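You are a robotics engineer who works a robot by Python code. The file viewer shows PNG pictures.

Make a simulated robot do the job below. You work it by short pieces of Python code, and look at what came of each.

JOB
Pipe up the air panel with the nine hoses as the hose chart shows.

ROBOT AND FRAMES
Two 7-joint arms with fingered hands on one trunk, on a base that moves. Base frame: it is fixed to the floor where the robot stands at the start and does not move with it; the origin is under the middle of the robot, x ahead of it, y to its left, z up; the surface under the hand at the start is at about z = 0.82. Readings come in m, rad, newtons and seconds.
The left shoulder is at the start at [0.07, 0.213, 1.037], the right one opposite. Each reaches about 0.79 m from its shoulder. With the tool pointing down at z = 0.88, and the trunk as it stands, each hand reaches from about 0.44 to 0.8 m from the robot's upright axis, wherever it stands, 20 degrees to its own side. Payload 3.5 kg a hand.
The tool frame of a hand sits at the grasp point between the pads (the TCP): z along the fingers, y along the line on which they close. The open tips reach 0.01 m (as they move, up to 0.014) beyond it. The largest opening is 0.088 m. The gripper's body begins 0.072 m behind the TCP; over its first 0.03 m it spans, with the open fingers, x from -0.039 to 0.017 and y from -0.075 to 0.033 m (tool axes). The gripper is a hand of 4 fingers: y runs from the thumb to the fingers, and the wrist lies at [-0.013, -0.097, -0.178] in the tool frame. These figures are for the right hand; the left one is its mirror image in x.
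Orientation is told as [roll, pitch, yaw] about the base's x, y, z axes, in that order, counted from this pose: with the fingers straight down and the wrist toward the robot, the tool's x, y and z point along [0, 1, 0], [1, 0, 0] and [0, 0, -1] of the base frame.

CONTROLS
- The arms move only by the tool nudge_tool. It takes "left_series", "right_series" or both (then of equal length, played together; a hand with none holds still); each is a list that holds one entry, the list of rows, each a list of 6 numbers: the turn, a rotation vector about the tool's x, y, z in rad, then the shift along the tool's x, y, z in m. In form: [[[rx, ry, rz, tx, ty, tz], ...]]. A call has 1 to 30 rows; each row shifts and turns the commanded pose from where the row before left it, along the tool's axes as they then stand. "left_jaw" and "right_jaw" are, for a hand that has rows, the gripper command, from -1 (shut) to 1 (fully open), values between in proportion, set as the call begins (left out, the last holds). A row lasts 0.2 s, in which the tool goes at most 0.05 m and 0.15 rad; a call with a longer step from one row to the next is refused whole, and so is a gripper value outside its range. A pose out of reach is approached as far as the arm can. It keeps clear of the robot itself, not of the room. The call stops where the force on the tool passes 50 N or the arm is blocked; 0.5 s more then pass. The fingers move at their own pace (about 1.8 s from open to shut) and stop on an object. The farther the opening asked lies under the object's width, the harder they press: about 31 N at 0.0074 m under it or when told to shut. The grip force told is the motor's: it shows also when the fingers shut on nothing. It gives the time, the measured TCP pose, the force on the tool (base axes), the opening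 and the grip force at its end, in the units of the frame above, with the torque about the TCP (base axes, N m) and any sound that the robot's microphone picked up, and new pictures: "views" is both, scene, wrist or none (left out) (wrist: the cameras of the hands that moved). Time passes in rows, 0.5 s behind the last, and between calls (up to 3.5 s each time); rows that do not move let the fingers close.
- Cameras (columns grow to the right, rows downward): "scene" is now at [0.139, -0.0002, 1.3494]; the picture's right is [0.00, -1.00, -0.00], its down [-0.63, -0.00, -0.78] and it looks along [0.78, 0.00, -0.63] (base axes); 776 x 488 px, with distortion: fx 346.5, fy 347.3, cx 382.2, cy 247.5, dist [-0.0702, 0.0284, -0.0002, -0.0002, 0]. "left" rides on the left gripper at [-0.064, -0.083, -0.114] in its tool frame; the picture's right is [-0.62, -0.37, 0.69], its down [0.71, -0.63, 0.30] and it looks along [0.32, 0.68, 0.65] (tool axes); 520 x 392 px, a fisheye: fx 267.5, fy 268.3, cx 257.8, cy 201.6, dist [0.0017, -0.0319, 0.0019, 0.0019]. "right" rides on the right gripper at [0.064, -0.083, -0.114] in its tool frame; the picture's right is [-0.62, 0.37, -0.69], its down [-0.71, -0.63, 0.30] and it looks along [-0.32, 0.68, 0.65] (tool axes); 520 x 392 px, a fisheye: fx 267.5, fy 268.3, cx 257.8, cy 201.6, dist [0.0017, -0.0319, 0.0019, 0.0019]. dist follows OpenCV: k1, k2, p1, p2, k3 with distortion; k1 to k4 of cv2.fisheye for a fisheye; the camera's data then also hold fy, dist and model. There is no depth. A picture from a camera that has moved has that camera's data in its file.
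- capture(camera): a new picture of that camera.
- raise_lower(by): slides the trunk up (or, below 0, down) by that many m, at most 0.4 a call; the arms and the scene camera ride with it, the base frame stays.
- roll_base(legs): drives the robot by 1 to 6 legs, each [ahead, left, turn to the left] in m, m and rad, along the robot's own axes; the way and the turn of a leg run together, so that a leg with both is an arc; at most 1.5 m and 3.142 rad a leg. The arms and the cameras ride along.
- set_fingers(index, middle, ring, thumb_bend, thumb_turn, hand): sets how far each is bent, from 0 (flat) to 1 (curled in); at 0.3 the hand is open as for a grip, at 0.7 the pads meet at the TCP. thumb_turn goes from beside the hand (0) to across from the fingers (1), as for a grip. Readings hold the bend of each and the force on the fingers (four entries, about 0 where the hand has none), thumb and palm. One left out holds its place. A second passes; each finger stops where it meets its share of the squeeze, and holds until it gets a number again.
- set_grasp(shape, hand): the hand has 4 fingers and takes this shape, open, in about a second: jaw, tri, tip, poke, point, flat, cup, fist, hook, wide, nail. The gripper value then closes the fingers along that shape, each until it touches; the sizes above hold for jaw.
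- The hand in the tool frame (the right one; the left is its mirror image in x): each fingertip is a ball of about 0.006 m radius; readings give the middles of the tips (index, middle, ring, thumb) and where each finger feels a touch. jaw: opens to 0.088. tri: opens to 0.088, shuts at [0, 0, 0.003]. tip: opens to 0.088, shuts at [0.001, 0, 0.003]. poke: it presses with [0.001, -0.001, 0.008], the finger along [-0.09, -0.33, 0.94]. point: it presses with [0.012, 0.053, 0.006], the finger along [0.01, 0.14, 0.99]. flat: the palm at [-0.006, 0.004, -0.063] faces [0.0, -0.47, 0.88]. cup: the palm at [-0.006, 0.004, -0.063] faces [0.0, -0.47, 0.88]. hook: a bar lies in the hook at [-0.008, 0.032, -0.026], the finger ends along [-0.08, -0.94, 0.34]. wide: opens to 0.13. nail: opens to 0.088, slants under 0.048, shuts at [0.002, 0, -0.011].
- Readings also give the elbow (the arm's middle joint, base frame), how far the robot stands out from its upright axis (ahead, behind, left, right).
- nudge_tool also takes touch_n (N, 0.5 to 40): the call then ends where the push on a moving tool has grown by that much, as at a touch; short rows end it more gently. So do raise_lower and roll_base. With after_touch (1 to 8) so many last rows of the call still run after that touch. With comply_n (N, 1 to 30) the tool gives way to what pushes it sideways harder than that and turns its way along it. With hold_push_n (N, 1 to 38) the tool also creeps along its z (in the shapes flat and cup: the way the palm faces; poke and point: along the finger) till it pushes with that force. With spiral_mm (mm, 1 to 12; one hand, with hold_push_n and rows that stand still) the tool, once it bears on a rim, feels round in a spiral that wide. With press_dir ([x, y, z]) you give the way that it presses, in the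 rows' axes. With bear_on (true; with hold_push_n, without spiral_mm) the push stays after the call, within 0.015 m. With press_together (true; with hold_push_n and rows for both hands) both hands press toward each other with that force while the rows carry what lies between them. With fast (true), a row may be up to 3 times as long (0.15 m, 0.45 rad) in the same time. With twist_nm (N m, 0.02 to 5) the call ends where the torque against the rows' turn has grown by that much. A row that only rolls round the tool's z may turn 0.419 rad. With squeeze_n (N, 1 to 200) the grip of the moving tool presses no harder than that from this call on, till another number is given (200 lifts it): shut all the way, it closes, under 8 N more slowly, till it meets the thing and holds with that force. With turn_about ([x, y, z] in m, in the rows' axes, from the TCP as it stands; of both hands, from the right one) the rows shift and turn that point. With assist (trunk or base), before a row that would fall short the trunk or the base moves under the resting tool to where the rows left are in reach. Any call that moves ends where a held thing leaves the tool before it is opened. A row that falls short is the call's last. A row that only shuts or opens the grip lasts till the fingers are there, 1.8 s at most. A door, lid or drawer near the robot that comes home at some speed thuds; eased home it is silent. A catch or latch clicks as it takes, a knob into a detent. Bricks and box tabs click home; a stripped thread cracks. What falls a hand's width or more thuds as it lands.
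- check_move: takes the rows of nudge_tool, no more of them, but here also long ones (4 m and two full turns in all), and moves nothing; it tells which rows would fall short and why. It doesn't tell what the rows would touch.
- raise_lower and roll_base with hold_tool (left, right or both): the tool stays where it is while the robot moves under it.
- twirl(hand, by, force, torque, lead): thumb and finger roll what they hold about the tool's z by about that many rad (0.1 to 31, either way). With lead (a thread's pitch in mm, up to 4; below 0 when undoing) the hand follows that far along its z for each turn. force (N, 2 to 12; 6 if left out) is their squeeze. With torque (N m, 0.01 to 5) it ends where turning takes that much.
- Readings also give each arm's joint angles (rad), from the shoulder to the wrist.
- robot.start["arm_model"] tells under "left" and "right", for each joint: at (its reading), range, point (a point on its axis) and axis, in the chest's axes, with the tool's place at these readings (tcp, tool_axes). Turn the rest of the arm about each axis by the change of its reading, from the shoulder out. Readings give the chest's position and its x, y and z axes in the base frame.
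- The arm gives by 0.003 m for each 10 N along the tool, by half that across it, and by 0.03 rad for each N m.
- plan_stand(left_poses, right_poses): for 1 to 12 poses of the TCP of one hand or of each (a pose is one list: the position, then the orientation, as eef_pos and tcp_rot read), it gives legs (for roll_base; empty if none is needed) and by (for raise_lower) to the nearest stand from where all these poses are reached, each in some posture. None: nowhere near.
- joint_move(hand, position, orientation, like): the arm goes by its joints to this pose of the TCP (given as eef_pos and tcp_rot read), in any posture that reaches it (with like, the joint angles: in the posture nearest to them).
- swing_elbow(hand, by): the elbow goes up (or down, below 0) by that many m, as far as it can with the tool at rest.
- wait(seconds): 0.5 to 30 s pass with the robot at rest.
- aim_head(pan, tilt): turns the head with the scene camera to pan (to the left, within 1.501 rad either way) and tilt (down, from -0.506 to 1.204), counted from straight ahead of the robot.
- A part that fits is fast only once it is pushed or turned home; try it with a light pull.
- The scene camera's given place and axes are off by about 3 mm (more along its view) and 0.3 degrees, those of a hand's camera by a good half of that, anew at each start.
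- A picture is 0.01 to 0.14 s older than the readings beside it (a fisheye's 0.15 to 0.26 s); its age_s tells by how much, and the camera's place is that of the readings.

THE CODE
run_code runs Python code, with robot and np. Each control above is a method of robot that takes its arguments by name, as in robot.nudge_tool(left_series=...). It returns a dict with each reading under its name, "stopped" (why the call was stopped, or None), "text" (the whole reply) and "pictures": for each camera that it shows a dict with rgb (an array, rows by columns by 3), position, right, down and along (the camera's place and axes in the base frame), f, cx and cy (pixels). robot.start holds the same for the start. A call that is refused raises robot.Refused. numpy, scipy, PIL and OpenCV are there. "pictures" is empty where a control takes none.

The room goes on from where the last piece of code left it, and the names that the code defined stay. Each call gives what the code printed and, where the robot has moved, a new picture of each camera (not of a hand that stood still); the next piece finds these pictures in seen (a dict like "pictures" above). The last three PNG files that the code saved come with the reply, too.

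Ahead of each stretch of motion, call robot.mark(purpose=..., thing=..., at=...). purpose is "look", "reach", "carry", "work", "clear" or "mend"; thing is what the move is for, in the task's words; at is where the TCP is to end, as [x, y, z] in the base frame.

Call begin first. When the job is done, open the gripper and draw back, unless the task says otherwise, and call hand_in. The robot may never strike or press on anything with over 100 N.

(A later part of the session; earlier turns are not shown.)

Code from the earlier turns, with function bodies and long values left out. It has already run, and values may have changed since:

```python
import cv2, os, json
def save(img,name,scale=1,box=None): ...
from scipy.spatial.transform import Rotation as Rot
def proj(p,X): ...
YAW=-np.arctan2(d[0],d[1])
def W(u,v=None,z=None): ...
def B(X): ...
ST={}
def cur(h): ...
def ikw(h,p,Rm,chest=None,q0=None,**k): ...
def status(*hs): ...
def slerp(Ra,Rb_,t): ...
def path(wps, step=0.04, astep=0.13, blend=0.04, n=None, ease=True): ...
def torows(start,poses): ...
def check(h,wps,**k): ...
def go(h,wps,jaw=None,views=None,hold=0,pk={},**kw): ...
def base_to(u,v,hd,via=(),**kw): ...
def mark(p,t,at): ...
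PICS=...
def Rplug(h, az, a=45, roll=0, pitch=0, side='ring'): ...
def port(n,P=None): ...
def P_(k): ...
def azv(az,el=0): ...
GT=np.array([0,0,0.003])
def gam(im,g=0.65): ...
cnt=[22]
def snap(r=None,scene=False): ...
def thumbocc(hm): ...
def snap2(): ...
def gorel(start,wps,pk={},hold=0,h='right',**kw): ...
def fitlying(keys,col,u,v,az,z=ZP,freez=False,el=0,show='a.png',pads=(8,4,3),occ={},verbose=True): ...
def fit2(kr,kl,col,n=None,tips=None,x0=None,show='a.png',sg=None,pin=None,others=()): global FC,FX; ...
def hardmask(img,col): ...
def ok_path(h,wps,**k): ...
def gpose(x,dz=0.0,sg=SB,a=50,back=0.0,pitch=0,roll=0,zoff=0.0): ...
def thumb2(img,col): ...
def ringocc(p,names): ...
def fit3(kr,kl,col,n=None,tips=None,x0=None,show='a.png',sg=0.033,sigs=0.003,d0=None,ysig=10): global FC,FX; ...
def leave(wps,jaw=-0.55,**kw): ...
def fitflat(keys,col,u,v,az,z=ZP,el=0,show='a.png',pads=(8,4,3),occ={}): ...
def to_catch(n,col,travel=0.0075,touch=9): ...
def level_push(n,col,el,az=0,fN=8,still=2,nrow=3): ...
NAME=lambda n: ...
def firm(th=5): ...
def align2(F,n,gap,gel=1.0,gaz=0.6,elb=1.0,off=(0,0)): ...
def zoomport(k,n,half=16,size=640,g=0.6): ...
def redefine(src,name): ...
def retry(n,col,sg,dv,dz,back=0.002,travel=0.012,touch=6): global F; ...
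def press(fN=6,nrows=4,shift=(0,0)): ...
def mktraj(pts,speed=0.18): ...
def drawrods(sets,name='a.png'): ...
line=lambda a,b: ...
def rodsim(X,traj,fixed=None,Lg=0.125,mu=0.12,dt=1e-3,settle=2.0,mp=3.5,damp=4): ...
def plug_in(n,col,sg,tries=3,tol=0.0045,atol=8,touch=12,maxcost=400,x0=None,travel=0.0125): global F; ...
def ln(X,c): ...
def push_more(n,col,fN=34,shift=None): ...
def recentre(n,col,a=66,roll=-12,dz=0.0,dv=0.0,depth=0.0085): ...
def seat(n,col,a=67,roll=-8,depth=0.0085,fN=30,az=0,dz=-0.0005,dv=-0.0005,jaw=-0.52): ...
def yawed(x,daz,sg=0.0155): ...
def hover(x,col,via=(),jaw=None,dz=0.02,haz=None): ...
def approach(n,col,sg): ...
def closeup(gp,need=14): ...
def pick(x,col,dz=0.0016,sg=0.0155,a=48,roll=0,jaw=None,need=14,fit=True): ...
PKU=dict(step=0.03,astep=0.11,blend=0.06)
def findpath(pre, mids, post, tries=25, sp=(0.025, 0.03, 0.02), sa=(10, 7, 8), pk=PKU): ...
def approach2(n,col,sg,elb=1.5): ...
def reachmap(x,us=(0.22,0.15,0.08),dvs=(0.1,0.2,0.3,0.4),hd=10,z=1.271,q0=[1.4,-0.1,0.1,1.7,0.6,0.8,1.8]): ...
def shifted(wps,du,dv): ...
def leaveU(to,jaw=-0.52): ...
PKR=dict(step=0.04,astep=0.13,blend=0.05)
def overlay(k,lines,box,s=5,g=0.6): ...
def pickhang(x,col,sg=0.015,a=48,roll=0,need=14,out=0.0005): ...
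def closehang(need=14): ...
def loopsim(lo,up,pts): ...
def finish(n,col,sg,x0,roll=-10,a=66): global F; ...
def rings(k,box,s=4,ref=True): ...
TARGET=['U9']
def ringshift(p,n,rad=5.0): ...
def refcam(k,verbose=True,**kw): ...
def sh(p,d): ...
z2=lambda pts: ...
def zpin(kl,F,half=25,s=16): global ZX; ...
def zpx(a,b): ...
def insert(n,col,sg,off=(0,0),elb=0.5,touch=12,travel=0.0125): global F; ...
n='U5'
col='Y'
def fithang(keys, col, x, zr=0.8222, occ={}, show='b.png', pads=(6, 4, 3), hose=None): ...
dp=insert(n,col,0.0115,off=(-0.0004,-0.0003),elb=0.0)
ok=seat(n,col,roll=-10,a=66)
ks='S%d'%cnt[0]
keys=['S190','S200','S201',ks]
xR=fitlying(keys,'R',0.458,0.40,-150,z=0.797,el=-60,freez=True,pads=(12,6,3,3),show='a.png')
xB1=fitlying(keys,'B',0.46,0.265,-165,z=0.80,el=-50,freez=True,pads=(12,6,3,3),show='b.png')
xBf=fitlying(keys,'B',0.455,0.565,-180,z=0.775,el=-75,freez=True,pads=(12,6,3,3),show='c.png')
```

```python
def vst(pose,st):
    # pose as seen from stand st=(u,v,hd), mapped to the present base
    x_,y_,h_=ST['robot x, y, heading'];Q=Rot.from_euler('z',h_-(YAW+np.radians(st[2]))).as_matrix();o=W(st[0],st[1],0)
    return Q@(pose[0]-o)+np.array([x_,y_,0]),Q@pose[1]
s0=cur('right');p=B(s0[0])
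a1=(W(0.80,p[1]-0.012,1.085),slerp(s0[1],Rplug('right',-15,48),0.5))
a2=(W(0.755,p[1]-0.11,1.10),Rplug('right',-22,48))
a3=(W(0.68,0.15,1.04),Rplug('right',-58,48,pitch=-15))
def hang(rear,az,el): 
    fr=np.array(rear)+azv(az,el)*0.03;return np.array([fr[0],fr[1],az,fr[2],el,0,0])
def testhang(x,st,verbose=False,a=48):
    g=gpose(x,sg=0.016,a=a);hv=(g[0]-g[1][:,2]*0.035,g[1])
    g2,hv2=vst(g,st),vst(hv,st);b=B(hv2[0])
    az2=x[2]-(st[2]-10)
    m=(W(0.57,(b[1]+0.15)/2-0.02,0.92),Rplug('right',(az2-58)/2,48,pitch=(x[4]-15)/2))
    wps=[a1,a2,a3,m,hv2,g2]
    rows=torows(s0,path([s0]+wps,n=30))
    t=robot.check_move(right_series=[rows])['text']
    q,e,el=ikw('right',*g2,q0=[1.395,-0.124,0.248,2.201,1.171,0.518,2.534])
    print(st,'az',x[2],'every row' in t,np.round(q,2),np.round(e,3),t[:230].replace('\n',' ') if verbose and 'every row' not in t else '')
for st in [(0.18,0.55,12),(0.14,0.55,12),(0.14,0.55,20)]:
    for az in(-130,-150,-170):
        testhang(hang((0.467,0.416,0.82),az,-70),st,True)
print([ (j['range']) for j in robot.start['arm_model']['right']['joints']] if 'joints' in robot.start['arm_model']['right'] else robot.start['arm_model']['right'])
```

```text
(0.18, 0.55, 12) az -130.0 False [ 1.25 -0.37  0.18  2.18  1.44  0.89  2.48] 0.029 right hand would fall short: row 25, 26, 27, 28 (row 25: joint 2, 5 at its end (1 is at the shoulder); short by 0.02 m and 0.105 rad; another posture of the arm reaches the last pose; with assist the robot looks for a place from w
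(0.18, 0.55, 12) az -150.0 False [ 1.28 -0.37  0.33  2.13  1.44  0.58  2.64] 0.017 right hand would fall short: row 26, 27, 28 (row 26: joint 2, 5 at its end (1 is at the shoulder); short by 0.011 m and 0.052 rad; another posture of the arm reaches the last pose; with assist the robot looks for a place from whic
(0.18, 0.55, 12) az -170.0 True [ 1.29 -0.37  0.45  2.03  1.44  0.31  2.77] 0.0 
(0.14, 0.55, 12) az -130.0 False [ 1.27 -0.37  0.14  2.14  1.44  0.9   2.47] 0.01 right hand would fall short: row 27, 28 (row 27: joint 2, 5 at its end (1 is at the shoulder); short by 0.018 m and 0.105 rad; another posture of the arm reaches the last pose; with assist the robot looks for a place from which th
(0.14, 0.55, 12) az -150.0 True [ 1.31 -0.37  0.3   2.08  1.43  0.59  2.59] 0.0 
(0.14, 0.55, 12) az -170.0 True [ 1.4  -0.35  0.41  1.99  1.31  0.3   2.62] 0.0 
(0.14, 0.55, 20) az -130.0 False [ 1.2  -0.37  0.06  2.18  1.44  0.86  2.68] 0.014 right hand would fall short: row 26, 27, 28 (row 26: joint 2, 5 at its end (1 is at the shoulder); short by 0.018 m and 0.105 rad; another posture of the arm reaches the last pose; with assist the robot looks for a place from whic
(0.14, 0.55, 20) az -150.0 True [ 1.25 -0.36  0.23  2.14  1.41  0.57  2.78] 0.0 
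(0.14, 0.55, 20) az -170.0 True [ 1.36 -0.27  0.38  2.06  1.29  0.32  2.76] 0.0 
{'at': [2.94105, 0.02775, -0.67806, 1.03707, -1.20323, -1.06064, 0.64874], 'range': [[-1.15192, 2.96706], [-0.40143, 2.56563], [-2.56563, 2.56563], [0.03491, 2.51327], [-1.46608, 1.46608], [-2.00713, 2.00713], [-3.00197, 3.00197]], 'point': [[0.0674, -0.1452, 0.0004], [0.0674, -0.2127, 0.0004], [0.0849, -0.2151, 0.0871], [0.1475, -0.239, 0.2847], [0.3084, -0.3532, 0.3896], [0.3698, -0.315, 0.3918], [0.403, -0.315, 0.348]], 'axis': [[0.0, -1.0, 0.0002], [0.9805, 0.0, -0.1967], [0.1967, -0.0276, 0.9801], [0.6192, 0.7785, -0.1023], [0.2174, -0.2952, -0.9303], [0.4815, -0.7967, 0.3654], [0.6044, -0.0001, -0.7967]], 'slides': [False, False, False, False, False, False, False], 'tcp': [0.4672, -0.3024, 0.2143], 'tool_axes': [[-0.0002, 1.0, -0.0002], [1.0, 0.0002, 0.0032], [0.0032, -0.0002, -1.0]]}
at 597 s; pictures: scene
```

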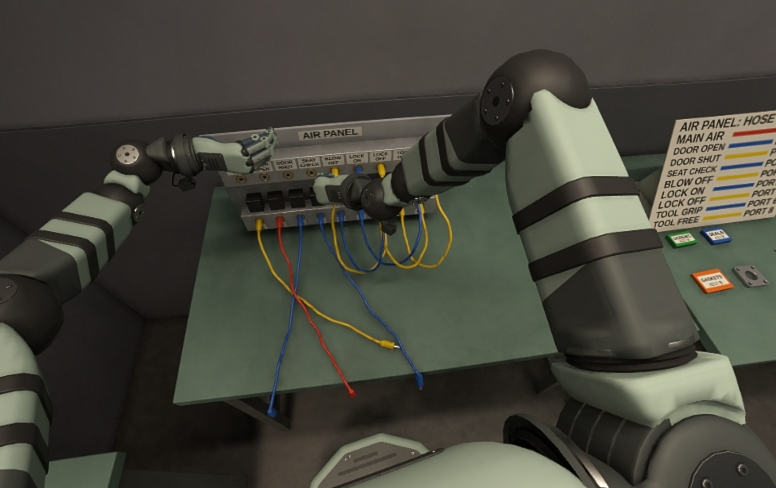

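```python
for st in [(0.15,0.55,12),(0.08,0.55,12),(0.02,0.55,12),(0.08,0.55,30),(0.02,0.55,30)]:
    for az in(-120,-150,-180,-210,-240,-270):
        x_=hang((0.4443,0.573,0.8175),az,-90);g=vst(gpose(x_,sg=0.016,a=48),st)
        q,e,el=ikw('right',*g,q0=[1.395,-0.124,0.248,2.201,1.171,0.518,2.534])
        print(st,az,np.round(q,2),np.round(e,3),np.round(B(g[1][:,2]),2))
print(B(np.array(P_('L210')['position'])),B(cur('left')[0]),ST['left_elbow'] if 'left_elbow' in ST else '')
```

```text
(0.15, 0.55, 12) -120 [ 1.22 -0.37  0.4   1.87  1.44  1.15  2.18] 0.048 [ 0.35  0.57 -0.74]
(0.15, 0.55, 12) -150 [ 1.28 -0.37  0.59  1.79  1.44  0.69  2.39] 0.071 [ 0.59  0.32 -0.74]
(0.15, 0.55, 12) -180 [ 1.32 -0.37  0.72  1.66  1.44  0.26  2.64] 0.079 [ 0.67 -0.02 -0.74]
(0.15, 0.55, 12) -210 [ 1.32 -0.37  0.8   1.45  1.44 -0.11  2.87] 0.074 [ 0.57 -0.35 -0.74]
(0.15, 0.55, 12) -240 [ 1.29 -0.37  0.81  1.14  1.44 -0.46  2.97] 0.061 [ 0.32 -0.59 -0.74]
(0.15, 0.55, 12) -270 [ 1.15 -0.37  0.94  0.68  1.44 -0.59  2.97] 0.078 [-0.02 -0.67 -0.74]
(0.08, 0.55, 12) -120 [ 1.26 -0.37  0.35  1.78  1.44  1.13  2.19] 0.015 [ 0.35  0.57 -0.74]
(0.08, 0.55, 12) -150 [ 1.29 -0.37  0.55  1.64  1.44  0.69  2.31] 0.041 [ 0.59  0.32 -0.74]
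(0.08, 0.55, 12) -180 [ 1.33 -0.37  0.68  1.47  1.44  0.28  2.47] 0.058 [ 0.67 -0.02 -0.74]
(0.08, 0.55, 12) -210 [ 1.34 -0.37  0.74  1.27  1.44 -0.1   2.66] 0.066 [ 0.57 -0.35 -0.74]
(0.08, 0.55, 12) -240 [ 1.33 -0.37  0.75  1.01  1.44 -0.46  2.84] 0.067 [ 0.32 -0.59 -0.74]
(0.08, 0.55, 12) -270 [ 0.93 -0.37 -0.38  0.06  1.01 -1.98  2.97] 0.092 [-0.02 -0.67 -0.74]
(0.02, 0.55, 12) -120 [ 1.36 -0.37  0.27  1.71  1.16  1.08  1.99] 0.0 [ 0.35  0.57 -0.74]
(0.02, 0.55, 12) -150 [ 1.28 -0.37  0.52  1.47  1.44  0.68  2.2 ] 0.014 [ 0.59  0.32 -0.74]
(0.02, 0.55, 12) -180 [ 1.3  -0.37  0.65  1.25  1.44  0.3   2.29] 0.041 [ 0.67 -0.02 -0.74]
(0.02, 0.55, 12) -210 [ 1.32 -0.37  0.7   1.06  1.44 -0.08  2.46] 0.063 [ 0.57 -0.35 -0.74]
(0.02, 0.55, 12) -240 [ 1.33 -0.37  0.69  0.84  1.44 -0.46  2.67] 0.077 [ 0.32 -0.59 -0.74]
(0.02, 0.55, 12) -270 [ 1.32 -0.37  0.44  0.64  1.25 -1.06  2.97] 0.079 [-0.02 -0.67 -0.74]
(0.08, 0.55, 30) -120 [ 1.18 -0.37 -0.01  1.97  1.44  1.11  2.97] 0.06 [ 0.51  0.43 -0.74]
(0.08, 0.55, 30) -150 [ 1.3  -0.37  0.39  1.81  1.44  0.44  2.75] 0.029 [ 0.66  0.12 -0.74]
(0.08, 0.55, 30) -180 [ 1.31 -0.37  0.51  1.55  1.44  0.01  2.82] 0.019 [ 0.63 -0.23 -0.74]
(0.08, 0.55, 30) -210 [ 1.29 -0.37  0.52  1.19  1.44 -0.41  2.83] 0.012 [ 0.43 -0.51 -0.74]
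(0.08, 0.55, 30) -240 [ 1.23 -0.37  0.38  0.81  1.44 -0.89  2.83] 0.011 [ 0.12 -0.66 -0.74]
(0.08, 0.55, 30) -270 [ 0.92 -0.37 -0.44  0.22  1.26 -1.95  2.97] 0.0 [-0.23 -0.63 -0.74]
(0.02, 0.55, 30) -120 [ 1.22 -0.37  0.04  1.85  1.44  0.95  2.69] 0.004 [ 0.51  0.43 -0.74]
(0.02, 0.55, 30) -150 [ 1.29 -0.37  0.3   1.69  1.44  0.45  2.69] 0.001 [ 0.66  0.12 -0.74]
(0.02, 0.55, 30) -180 [ 1.29 -0.37  0.42  1.36  1.43 -0.02  2.65] 0.0 [ 0.63 -0.23 -0.74]
(0.02, 0.55, 30) -210 [ 1.26 -0.37  0.39  0.96  1.44 -0.48  2.61] 0.008 [ 0.43 -0.51 -0.74]
(0.02, 0.55, 30) -240 [ 1.3  -0.37  0.08  0.84  1.06 -1.13  2.97] 0.02 [ 0.12 -0.66 -0.74]
(0.02, 0.55, 30) -270 [ 0.92 -0.26 -0.48  0.06  1.16 -1.98  2.97] 0.023 [-0.23 -0.63 -0.74]
[0.7816 0.6445 1.1134] [0.8126 0.5009 1.1658] [0.5945, 0.6313, 1.2354]
at 597 s; pictures: none, as the robot has not moved
```

```python
lo=np.array([r_[0] for r_ in robot.start['arm_model']['right']['range']]);hi=np.array([r_[1] for r_ in robot.start['arm_model']['right']['range']])
res=[]
for u0 in(0.08,0.04,0.0,-0.04):
  for hd in(12,22,32):
    out=[]
    for az in(-125,-145,-165,-185):
        x_=hang((0.4443,0.573,0.8175),az,-90);x_[4]=-80;x_[:2]=np.array([0.4443,0.573])+azv(az,-80)[:2]*0.016;st=(u0,0.55,hd)
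        g=vst(gpose(x_,sg=0.016,a=48),st)
        q,e,el=ikw('right',*g,q0=[1.395,-0.124,0.248,2.0,1.171,0.518,2.4])
        out.append('%d: e%.3f q2 %.2f q5 %.2f q7 %.2f'%(az,e,q[1],q[4],q[6]))
    print(u0,hd,' | '.join(out))
```

```text
0.08 12 -125: e0.007 q2 -0.37 q5 1.44 q7 2.05 | -145: e0.022 q2 -0.37 q5 1.44 q7 2.14 | -165: e0.033 q2 -0.37 q5 1.44 q7 2.25 | -185: e0.040 q2 -0.37 q5 1.44 q7 2.37
0.08 22 -125: e0.011 q2 -0.37 q5 1.44 q7 2.32 | -145: e0.015 q2 -0.37 q5 1.44 q7 2.40 | -165: e0.016 q2 -0.37 q5 1.44 q7 2.48 | -185: e0.016 q2 -0.37 q5 1.44 q7 2.54
0.08 32 -125: e0.013 q2 -0.37 q5 1.44 q7 2.58 | -145: e0.006 q2 -0.37 q5 1.44 q7 2.66 | -165: e0.000 q2 -0.37 q5 1.41 q7 2.70 | -185: e0.000 q2 -0.32 q5 1.39 q7 2.72
0.04 12 -125: e0.000 q2 -0.36 q5 1.28 q7 1.91 | -145: e0.005 q2 -0.37 q5 1.44 q7 2.06 | -165: e0.020 q2 -0.37 q5 1.44 q7 2.14 | -185: e0.033 q2 -0.37 q5 1.44 q7 2.24
0.04 22 -125: e0.000 q2 -0.36 q5 1.34 q7 2.24 | -145: e0.000 q2 -0.37 q5 1.41 q7 2.34 | -165: e0.002 q2 -0.37 q5 1.44 q7 2.38 | -185: e0.007 q2 -0.37 q5 1.44 q7 2.41
0.04 32 -125: e0.000 q2 -0.36 q5 1.37 q7 2.53 | -145: e0.000 q2 -0.34 q5 1.35 q7 2.56 | -165: e0.000 q2 -0.31 q5 1.34 q7 2.59 | -185: e0.000 q2 -0.28 q5 1.35 q7 2.61
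0.0 12 -125: e0.000 q2 -0.36 q5 1.03 q7 1.75 | -145: e0.000 q2 -0.37 q5 1.31 q7 1.94 | -165: e0.007 q2 -0.37 q5 1.44 q7 1.99 | -185: e0.026 q2 -0.37 q5 1.44 q7 2.08
0.0 22 -125: e0.000 q2 -0.35 q5 1.10 q7 2.06 | -145: e0.000 q2 -0.37 q5 1.23 q7 2.22 | -165: e0.000 q2 -0.37 q5 1.32 q7 2.28 | -185: e0.000 q2 -0.37 q5 1.44 q7 2.25
0.0 32 -125: e0.000 q2 -0.27 q5 1.20 q7 2.32 | -145: e0.000 q2 -0.26 q5 1.25 q7 2.41 | -165: e0.000 q2 -0.25 q5 1.28 q7 2.46 | -185: e0.000 q2 -0.24 q5 1.30 q7 2.49
-0.04 12 -125: e0.000 q2 -0.37 q5 0.82 q7 1.63 | -145: e0.000 q2 -0.37 q5 1.15 q7 1.83 | -165: e0.000 q2 -0.37 q5 1.40 q7 1.82 | -185: e0.023 q2 -0.37 q5 1.44 q7 1.88
-0.04 22 -125: e0.000 q2 -0.28 q5 0.91 q7 1.85 | -145: e0.000 q2 -0.31 q5 1.12 q7 2.07 | -165: e0.000 q2 -0.35 q5 1.23 q7 2.16 | -185: e0.000 q2 -0.37 q5 1.38 q7 2.11
-0.04 32 -125: e0.000 q2 -0.18 q5 1.01 q7 2.08 | -145: e0.000 q2 -0.19 q5 1.14 q7 2.25 | -165: e0.000 q2 -0.20 q5 1.21 q7 2.33 | -185: e0.000 q2 -0.21 q5 1.27 q7 2.36
at 597 s; pictures: none, as the robot has not moved
```

```python
n='U2';col='B';TARGET[0]=n
x=hang((0.477,0.271,0.8225),-170,-52)
dv=0.525-0.3755
a3=(W(0.68,0.29-dv,1.05),Rplug('right',-58,48,pitch=-15))
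a2=(W(0.755,0.285,1.10),Rplug('right',-22,48))
h=gpose(x,sg=0.014,a=44);hv=(h[0]-h[1][:,2]*0.035,h[1])
m=(W(0.57,0.25-dv,0.90),Rplug('right',-120,48,pitch=-35))
if ok_path('right',[a1,a2,a3],step=0.04,blend=0.04):
    print(ok_path('right',[a1,a2,a3,m,sh(hv,-dv)],step=0.04,blend=0.04))
    mark('clear','yellow hose plug in BLOW OFF',a3[0])
    r=leave([a1,a2,a3],jaw=-0.52,squeeze_n=20);status('right')
    if not r['stopped']:
        mark('reach','free plug of the blue hose from port 4',h[0])
        r=base_to(0.18,0.525,10);status('right')
        k=snap(r,scene=True);ks='S%d'%cnt[0]
else: check('right',[a1,a2,a3])
```

```text
True
t 600.7 stopped None | base [0.1817 0.3755] hd 10.1 chest z 1.2671
  right p [0.6796 0.138  1.0491] F [0.  0.3 0.6] T [-0.02  0.01  0.  ] w 0.0233 g 0.1 ff [0.0, 0.0, 0.0, 0.1, 0.0, 0.1] 
    q [2.571, 0.511, 0.07, 2.389, 0.422, 0.724, -0.885] elbow [0.4686 0.0678 1.4676]
  >> right joints allow a turn about the tool's z of: [0.0, -2.618]
t 602.5 stopped None | base [0.1755 0.5209] hd 9.9 chest z 1.2658
  right p [0.6771 0.2884 1.049 ] F [-1.1 -0.2  0.3] T [ 0.01  0.01 -0.01] w 0.0233 g 0.1 ff [0.0, 0.0, 0.0, 0.1, 0.0, 0.1] 
    q [2.573, 0.511, 0.068, 2.389, 0.421, 0.723, -0.888] elbow [0.466  0.2142 1.4691]
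at 603 s; pictures: scene, right, left
```

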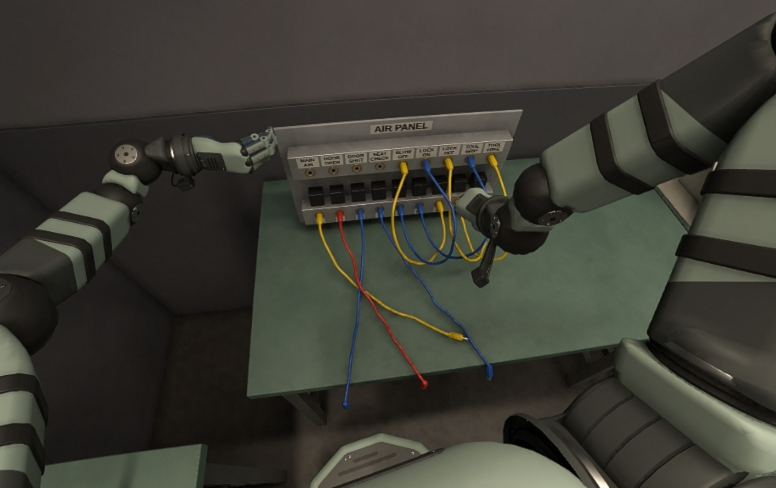

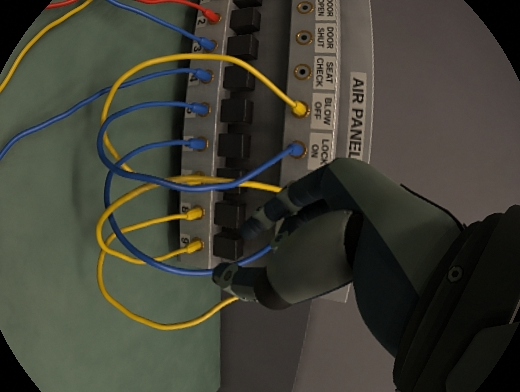

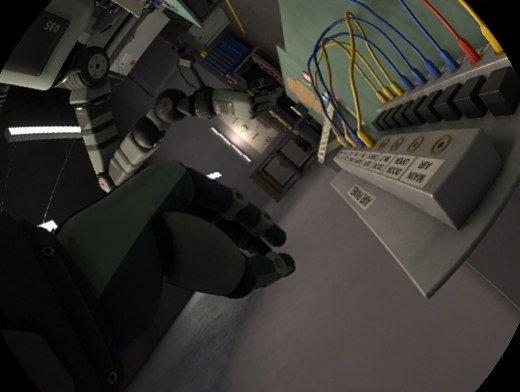

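```python
SK=['S190','S201',ks]
xB1=fitlying(SK,'B',*xB1[:3],z=xB1[3],el=xB1[4],freez=True,pads=(6,3,3),show=None)
wps=findpath([],[(0.57,0.25,0.90,-120,-35,0)],[hv],pk=PKR)
if wps:
    r=go('right',wps,pk=PKR,hold=2);status('right')
    k=snap()
    x1=fitlying([k,ks,'S201'],col,*x[:3],z=x[3],el=x[4],freez=True,pads=(12,6,3,3))
    print(np.array(x1[[0,1,3]])-azv(x1[2],x1[4])*0.03)
    x2=fithang([k,ks],col,x1,hose=(-152,-10))
```

```text
plug [   0.4582    0.2672 -169.2058    0.8012  -51.1278   23.2123   32.258 ] cost 38
try 0 [array([0.57, 0.25, 0.9 ])]
t 606.6 stopped None | base [0.1755 0.5209] hd 9.7 chest z 1.2751
  right p [0.464  0.266  0.8473] F [ 0.1 -0.5  0. ] T [ 0.01 -0.03  0.  ] w 0.0233 g 0.1 ff [0.0, 0.1, 0.0, 0.1, 0.0, 0.0] 
    q [1.489, -0.04, 0.281, 2.313, 1.187, 0.531, 2.428] elbow [0.562  0.3964 1.2211]
  >> right joints allow a turn about the tool's z of: [2.443, -0.524]
plug [   0.46      0.2651 -173.3906    0.7897  -58.2774   39.8647   30.3249] cost 266
[0.4756 0.2669 0.8152]
rear [   0.4755    0.2693    0.8191 -168.8259  -60.4006 -148.0812   -4.8708] front [0.461  0.2665 0.793 ] cost 327
at 607 s; pictures: scene, right, a.png, b.png
```

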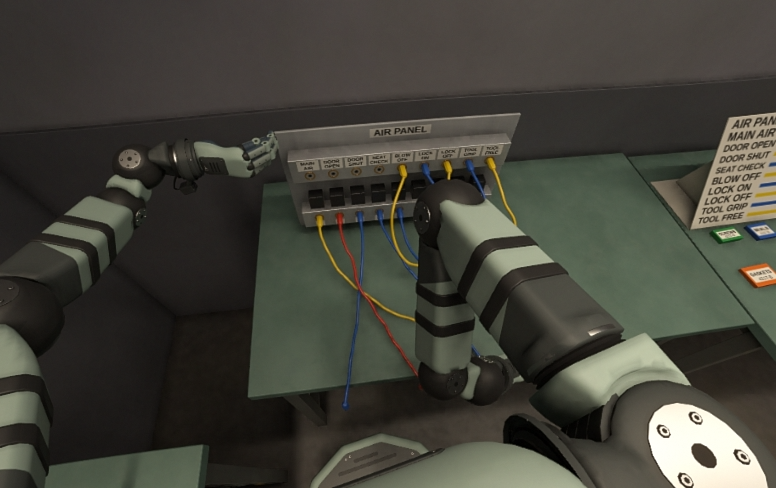

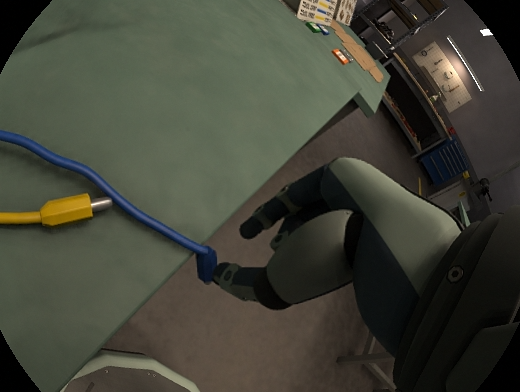

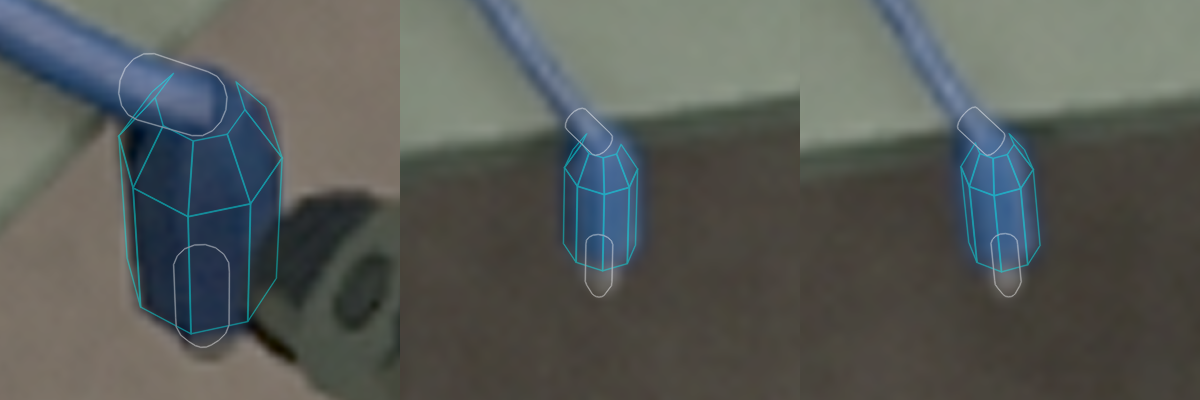

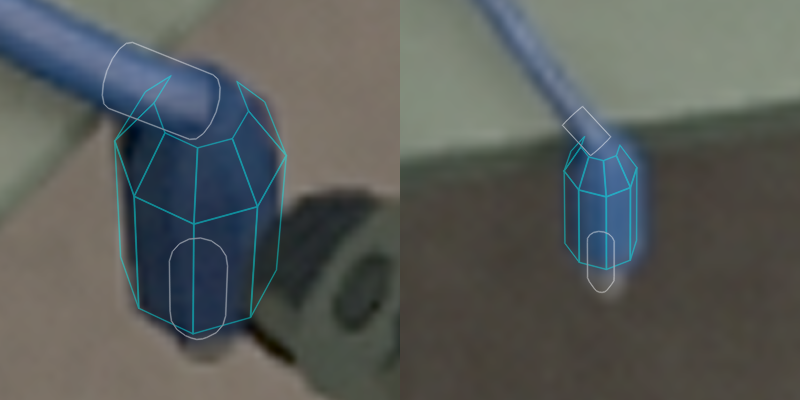

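```python
x1b=x1.copy();x1b[4]=-57;x1b[2]=-172
x2=fithang([k],col,x1b,hose=(-150,-8))
pr=P_(k)
# bench edge check in this picture
im=gam(PICS[k]['rgb'],0.7).copy()
for v in np.arange(0.1,0.45,0.01):
    q=proj(pr,W(0.480,v,0.82));cv2.circle(im,(int(round(q[0])),int(round(q[1]))),0,(255,0,0),-1)
save(cv2.resize(im[170:330,120:280],None,fx=5,fy=5,interpolation=cv2.INTER_NEAREST),'a.png')
```

```text
rear [   0.4758    0.2701    0.8201 -168.5149  -60.265  -147.0181   -6.6774] front [0.4612 0.2671 0.7941] cost 278
at 607 s; pictures: b.png, a.png
```

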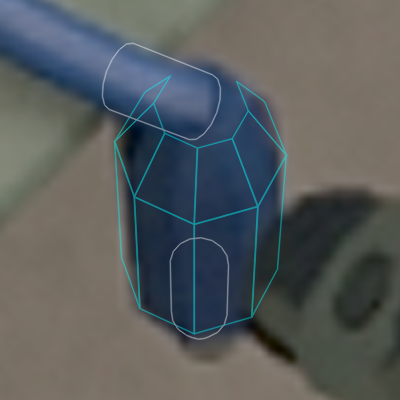

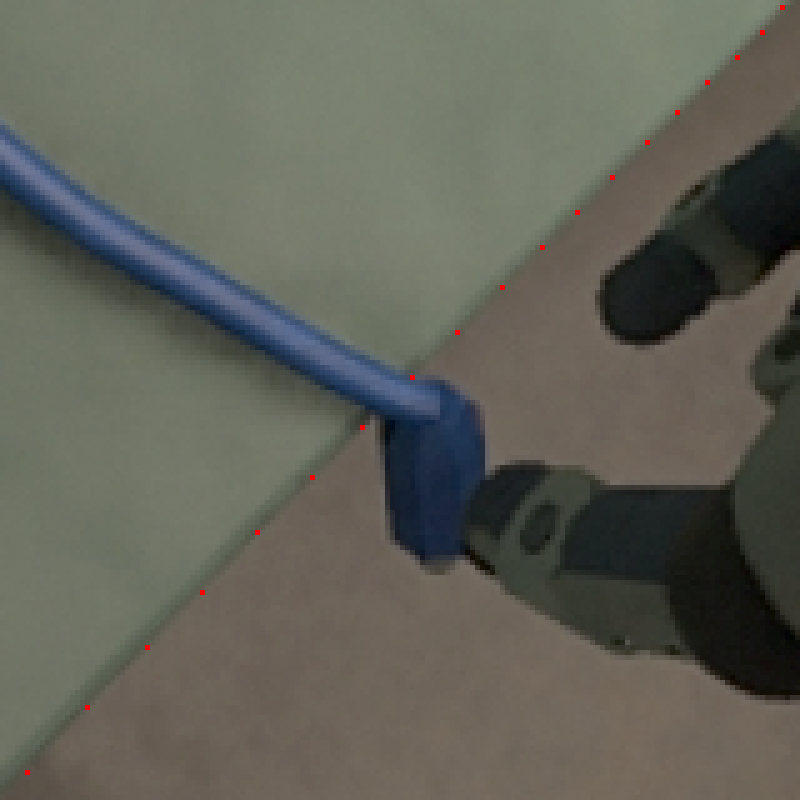

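```python
def pickat(gpt,az,el,col,x,hose,a=48,zr=0.8218,roll=0):
    Rm=Rplug('right',az,a,pitch=el,roll=roll);gp=(W(gpt)-Rm@GT,Rm)
    pre=(gp[0]-gp[1][:,2]*0.018,gp[1])
    if not ok_path('right',[pre,gp],step=0.012,blend=0.01): check('right',[pre,gp]);return None
    r=go('right',[pre,gp],pk=dict(step=0.012,blend=0.01),hold=2)
    print('aim err',B(cur('right')[0]-gp[0]),'F',B(ST['right_contact_force']),ST['right_finger forces'],r['stopped'])
    k=snap();x1=fithang([k],col,x,zr=zr,hose=hose,occ={k:thumbocc(hardmask(PICS[k]['rgb'],col))})
    tp,tR=cur('right');print('grip point in tool',np.round(tR.T@(W(np.array([x1[0],x1[1],x1[3]])-azv(x1[2],x1[4])*0.016)-tp),4),'axis',np.round(tR.T@W(azv(x1[2],x1[4])),2))
    return x1
x2=hang((0.476,0.2713,0.8215),-170,-58)
x3=pickat((0.4686,0.270,0.8105),-177,-57,col,x2,(-150,-8))
```

```text
aim err [-0.0009  0.0012 -0.0001] F [0.5907 0.1051 0.1   ] [0.0, 0.1, 0.0, 0.0, 0.1, 0.0] None
rear [   0.4769    0.2707    0.8211 -161.647   -58.6226 -145.5416   -2.4651] front [0.4621 0.2657 0.7955] cost 132
grip point in tool [0.0019 0.0029 0.0046] axis [-0.63  0.14  0.76]
at 608 s; pictures: scene, right, b.png
```

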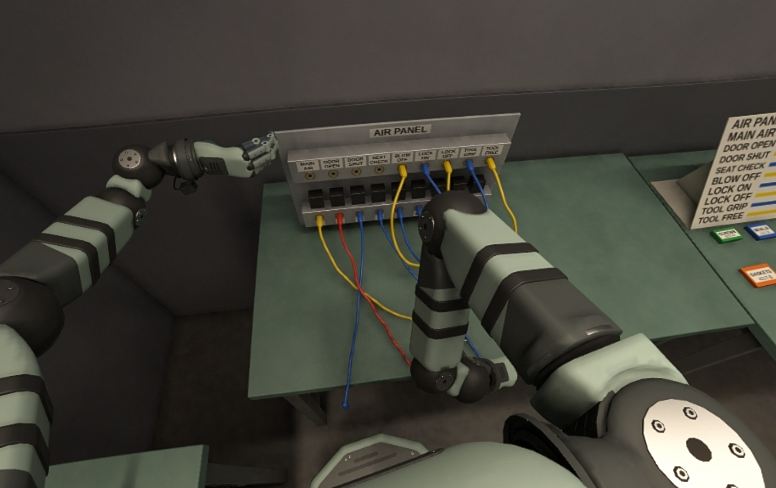

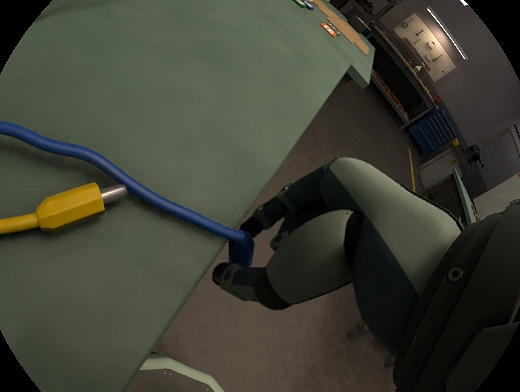

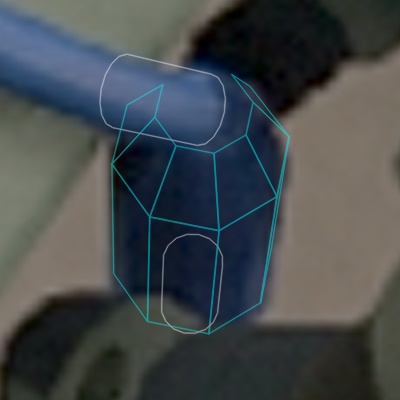

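```python
closehang()
if firm(14):
    mark('carry','free plug of the blue hose from port 4 to DOOR OPEN',W(port(n)+[-0.02,0,0.005]))
    s0=cur('right')
    endp=(W(0.785,port(n)[1]-0.01,1.055),Rplug('right',0,48,pitch=3,roll=-8))
    up=(s0[0]+W(0.0,0,0.045),s0[1])
    wps=findpath([up],[(0.535,0.345,0.905,-120,-25,0),(0.60,0.44,0.995,-62,0,0),(0.73,0.53,1.07,-15,6,-5)],[endp])
    if wps:
        r=go('right',wps,pk=PKU,hold=1);status('right');print(ST['right_fingertips'])
        kr,kl=snap2()
        F=fit2(kr,kl,col,n,sg=0.013,x0=[10,0,0,0.0,0.013,0,-25,0,0,0],show='b.png');zpin(kl,F)
```

```text
g 19.7 [12.2, 0.0, 0.0, 0.0, 12.1, 0.2]
  g 20.5 [18.0, 0.1, 0.1, 0.1, 18.3, 0.0]
t 609.9 stopped None | base [0.1755 0.5209] hd 9.9 chest z 1.2751
  right p [0.4673 0.2711 0.8133] F [0.2 0.3 0.2] T [-0.03 -0.04 -0.01] w 0.0092 g 20.5 ff [18.0, 0.1, 0.1, 0.1, 18.3, 0.0] 
    q [1.424, -0.014, 0.29, 2.15, 1.129, 0.464, 2.389] elbow [0.5636 0.3876 1.2057]
  >> right joints allow a turn about the tool's z of: [2.269, -0.698]
[[0.0014, 0.0104, 0.0029], [-0.0082, -0.0021, -0.0451], [-0.0206, -0.0062, -0.0526], [-0.0008, -0.0093, 0.0016]] [[0.0001, 0.0078, 0.0029], None, None, [-0.0001, -0.0064, 0.002]]
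try 3 [array([0.541, 0.321, 0.923]), array([0.627, 0.446, 0.991]), array([0.762, 0.544, 1.047])]
t 618.0 stopped None | base [0.1755 0.5209] hd 9.9 chest z 1.2696
  right p [0.7844 0.5379 1.0563] F [-0.3 -0.2 -0.8] T [-0.01  0.03  0.03] w 0.0093 g 20.1 ff [19.1, 0.0, 0.1, 0.0, 19.0, 0.0] 
    q [2.248, 0.124, 0.264, 1.861, -0.204, 0.419, -1.826] elbow [0.5303 0.3404 1.4316]
  >> right joints allow a turn about the tool's z of: [2.443, -1.222]
[[0.0015, 0.011, 0.0027], [-0.0081, -0.0011, -0.0494], [-0.0209, -0.0026, -0.0549], [0.0018, -0.0093, 0.0024]]
R215 pitch 12.4 yaw -0.5 dy 1.3 dw -2.0 s 14.6 gapL [-0.7  0.8] cost 224 | tip rel U2 [-53.7  -7.3  24.8] az -0.8 el -1.2
at 618 s; pictures: scene, right, b.png, a.png
```

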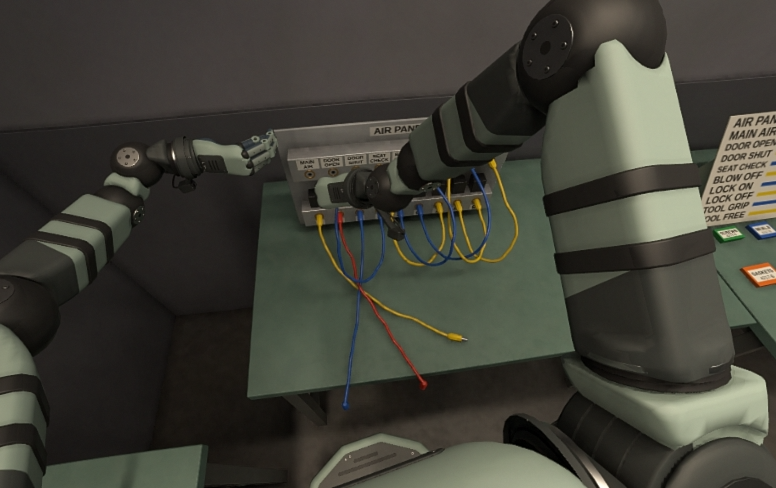

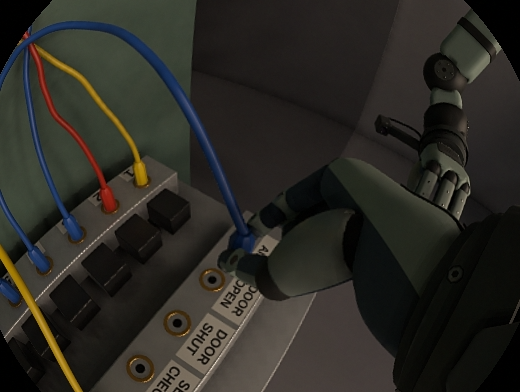

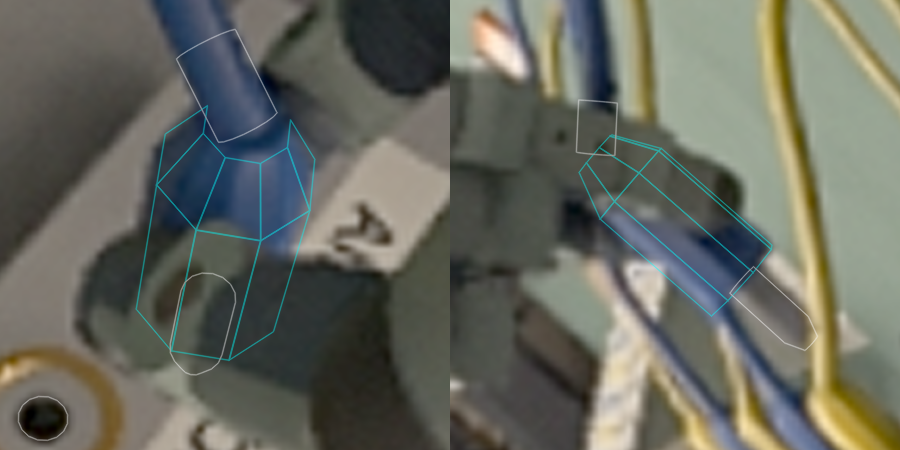

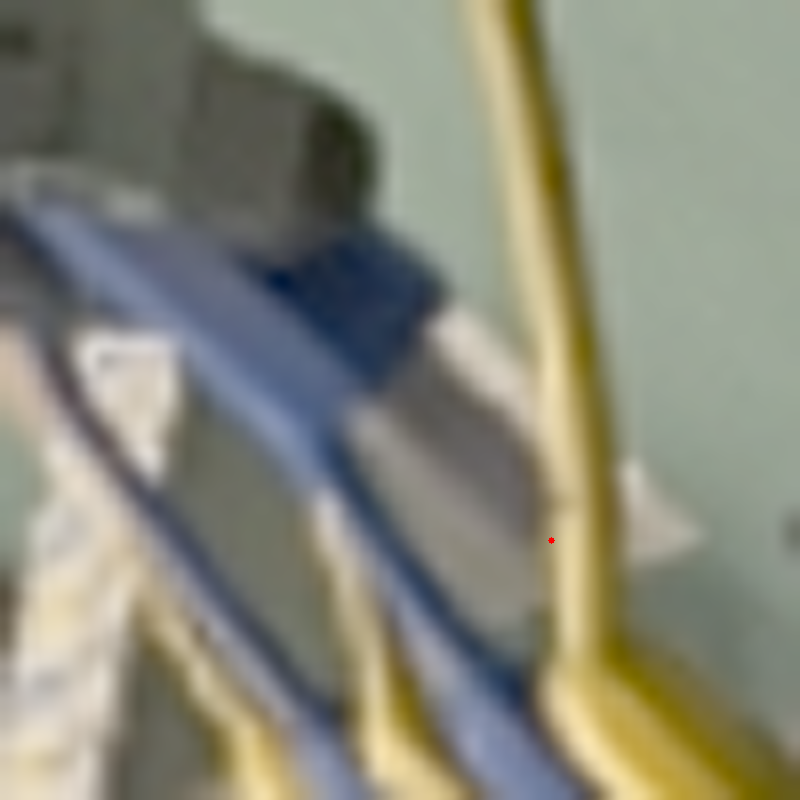

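```python
sg=0.014
mark('carry','blue hose plug into DOOR OPEN',W(port(n)+[-0.02,0,0.003]))
w=align2(F,n,0.0075,elb=0,gaz=0.9,off=(0,0.0005))
r=gorel(F['tool'],[(w[0]+W(-0.018,0,0.004),w[1]),w],pk=dict(step=0.022,blend=0.015),hold=2);status('right')
kr,kl=snap2();F=fit2(kr,kl,col,n,show='b.png',sg=sg,x0=FX);zpin(kl,F)
```

```text
t 619.7 stopped None | base [0.1755 0.5209] hd 9.9 chest z 1.2696
  right p [0.8297 0.5451 1.0299] F [-0.2  0.6  0. ] T [ 0.02 -0.01 -0.01] w 0.0093 g 19.6 ff [19.1, 0.0, 0.0, 0.1, 19.0, 0.0] 
    q [2.098, 0.096, 0.246, 1.623, -0.243, 0.347, -1.843] elbow [0.5528 0.3522 1.3955]
  >> right joints allow a turn about the tool's z of: [3.491, -1.222]
R216 pitch 12.3 yaw -0.7 dy 1.8 dw -1.6 s 15.2 gapL [-0.3  0.9] cost 166 | tip rel U2 [-8.4  0.1 -0.3] az -0.3 el 0.1
at 620 s; pictures: scene, right, b.png, a.png
```

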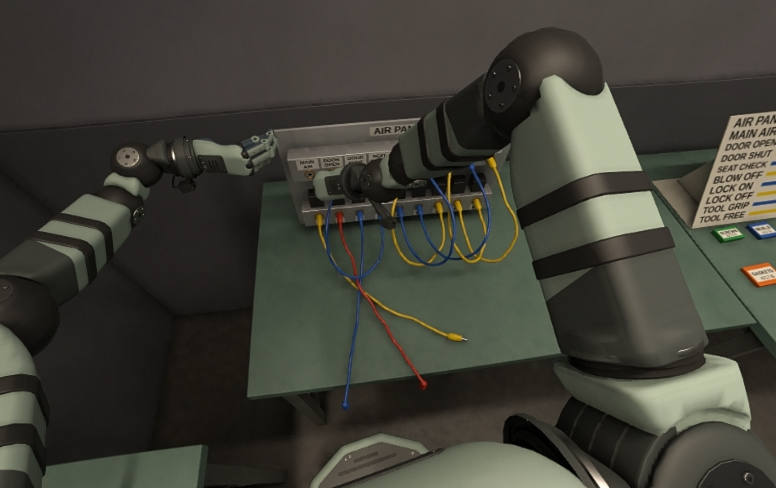

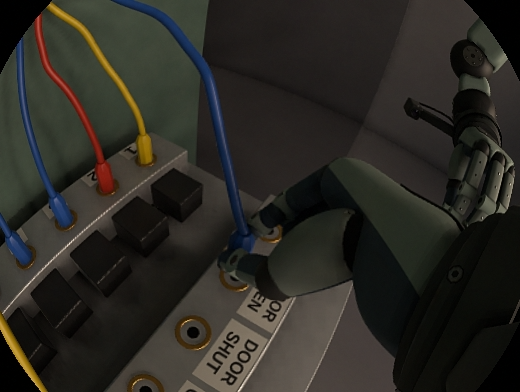

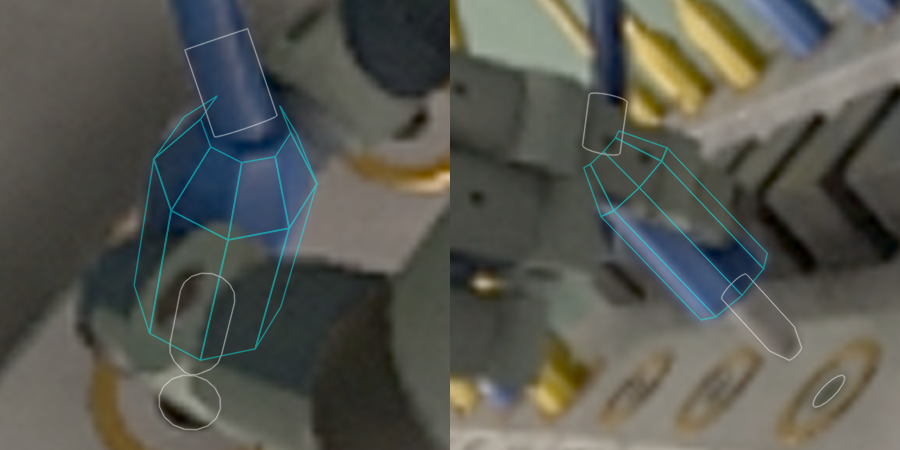

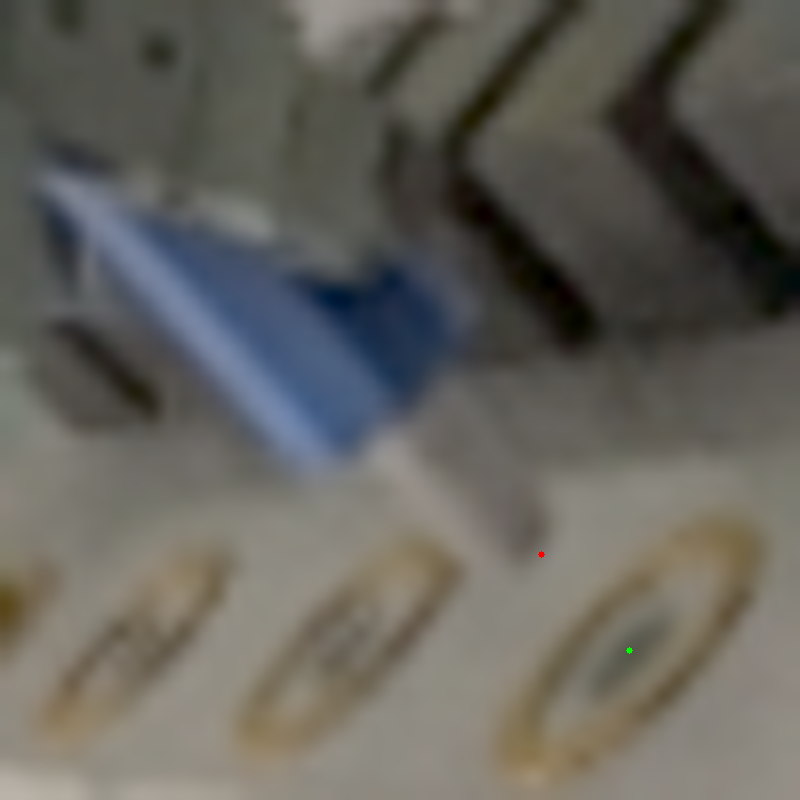

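```python
F=fit2(kr,kl,col,n,show=None,sg=sg,x0=FX,pin=zpx(526,562))
mark('work','push the blue hose plug into DOOR OPEN',W(port(n)+[-0.02,0,0.003]))
dp=insert(n,col,0.0145,off=(0.0,0.0),elb=0.3);print(dp)
```

```text
R216 pitch 11.4 yaw -1.1 dy 1.8 dw -1.6 s 15.2 gapL [-0.2  0.8] cost 151 | tip rel U2 [-8.4 -0.1  0.2] az -0.6 el 1.1
t 621.5 stopped None | base [0.1754 0.5209] hd 9.9 chest z 1.2708
  right p [0.8488 0.5462 1.0306] F [-8.   2.4  0.5] T [0.02 0.01 0.02] w 0.0093 g 19.7 ff [21.4, 0.0, 0.0, 0.0, 19.8, 0.0] 
    q [2.059, 0.098, 0.241, 1.503, -0.258, 0.232, -1.822] elbow [0.5552 0.3523 1.383 ]
  >> right joints allow a turn about the tool's z of: [3.316, -1.396]
R217 pitch 11.1 yaw -0.7 dy 1.1 dw -1.5 s 13.4 gapL [-0.3  0.5] cost 151 | tip rel U2 [7.8 1.3 0.5] az 0.7 el -0.3
L217 U2 depth 8.2 dz 0.9 cost 18
0.00820133812659145
at 622 s; pictures: scene, right, c.png, b.png
```

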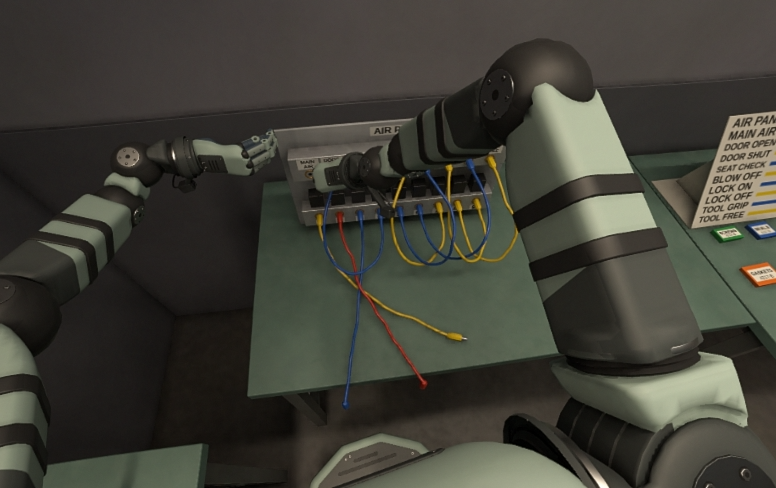

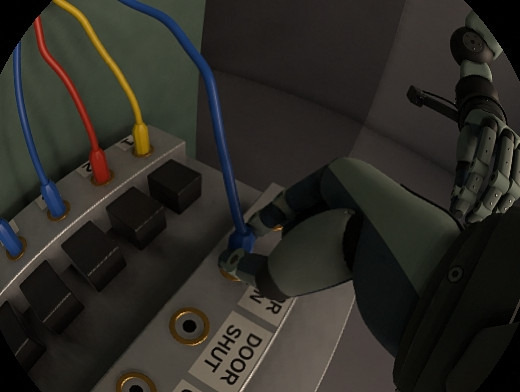

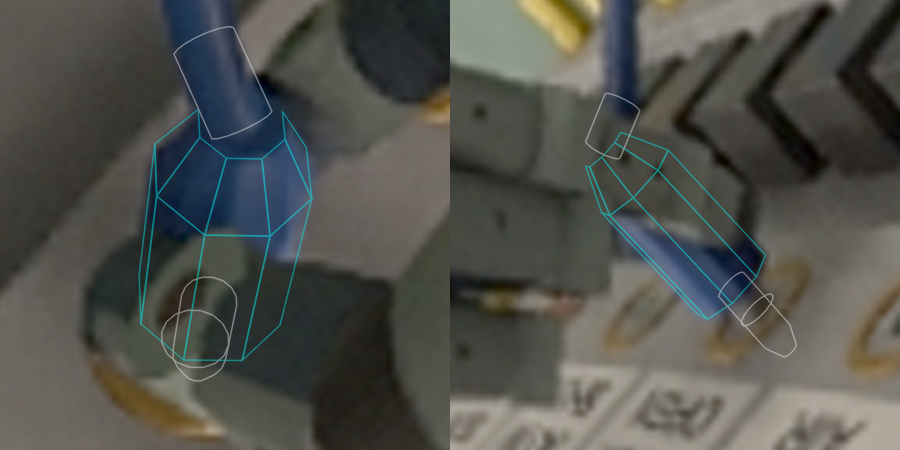

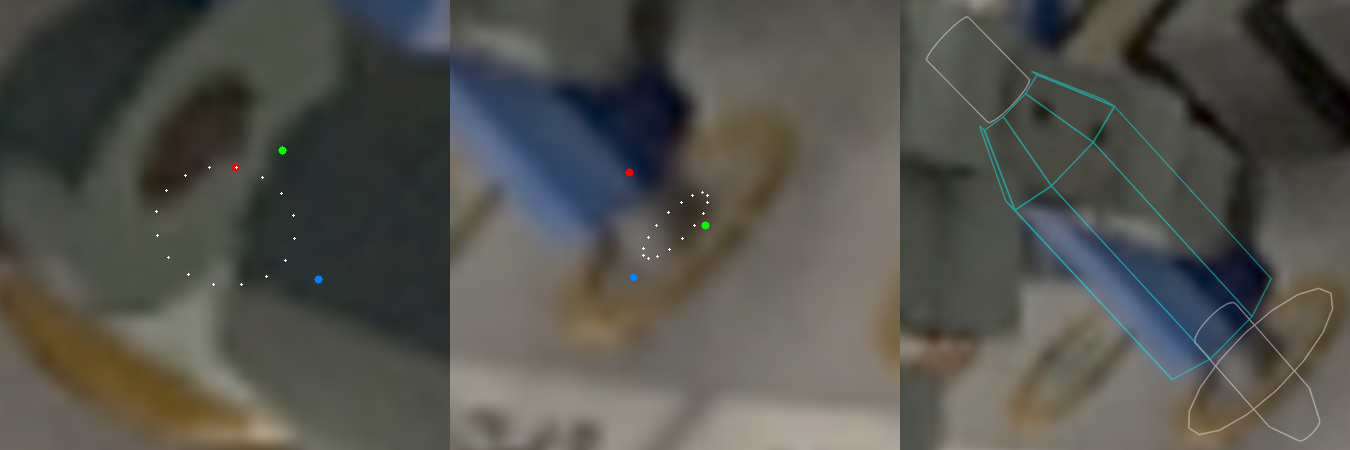

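```python
ok=seat(n,col,roll=-10,a=66);print(ok)
```

```text
regrip err [ 0.0015 -0.0008  0.0009] None
L218 U2 depth 8.5 dz 0.1 cost 12
w 0.001 [0.8, 0.0, 0.0, 0.0, 1.2, 0.0] [[-0.0007, 0.0003, 0.0068], None, None, [-0.0015, -0.0076, 0.0072]] err [-0.0006  0.0001 -0.0001] [-1.8139  0.4898  0.7   ]
t 627.0 stopped None | base [0.1752 0.5208] hd 9.9 chest z 1.2722
  right p [0.8345 0.552  1.0299] F [-26.4   1.    2.5] T [-0.01 -0.   -0.13] w 0.0025 g 4.6 ff [11.5, 0.1, 0.1, 0.0, 13.7, 0.0] 
    q [2.018, 0.045, 0.204, 1.613, -0.326, 0.592, -2.011] elbow [0.5586 0.3657 1.3755]
  >> right joints allow a turn about the tool's z of: [4.887, -1.047]
  >> heard: snap
[0.0088 0.0029 0.0003] [[0.0012, 0.0038, 0.0033], [-0.0072, -0.0033, -0.0426], [-0.02, -0.0059, -0.0487], [0.0019, -0.011, 0.0023]]
L219 U2 depth 13.1 dz 0.5 cost 7
True
at 627 s; pictures: scene, right, left, c.png, b.png
```

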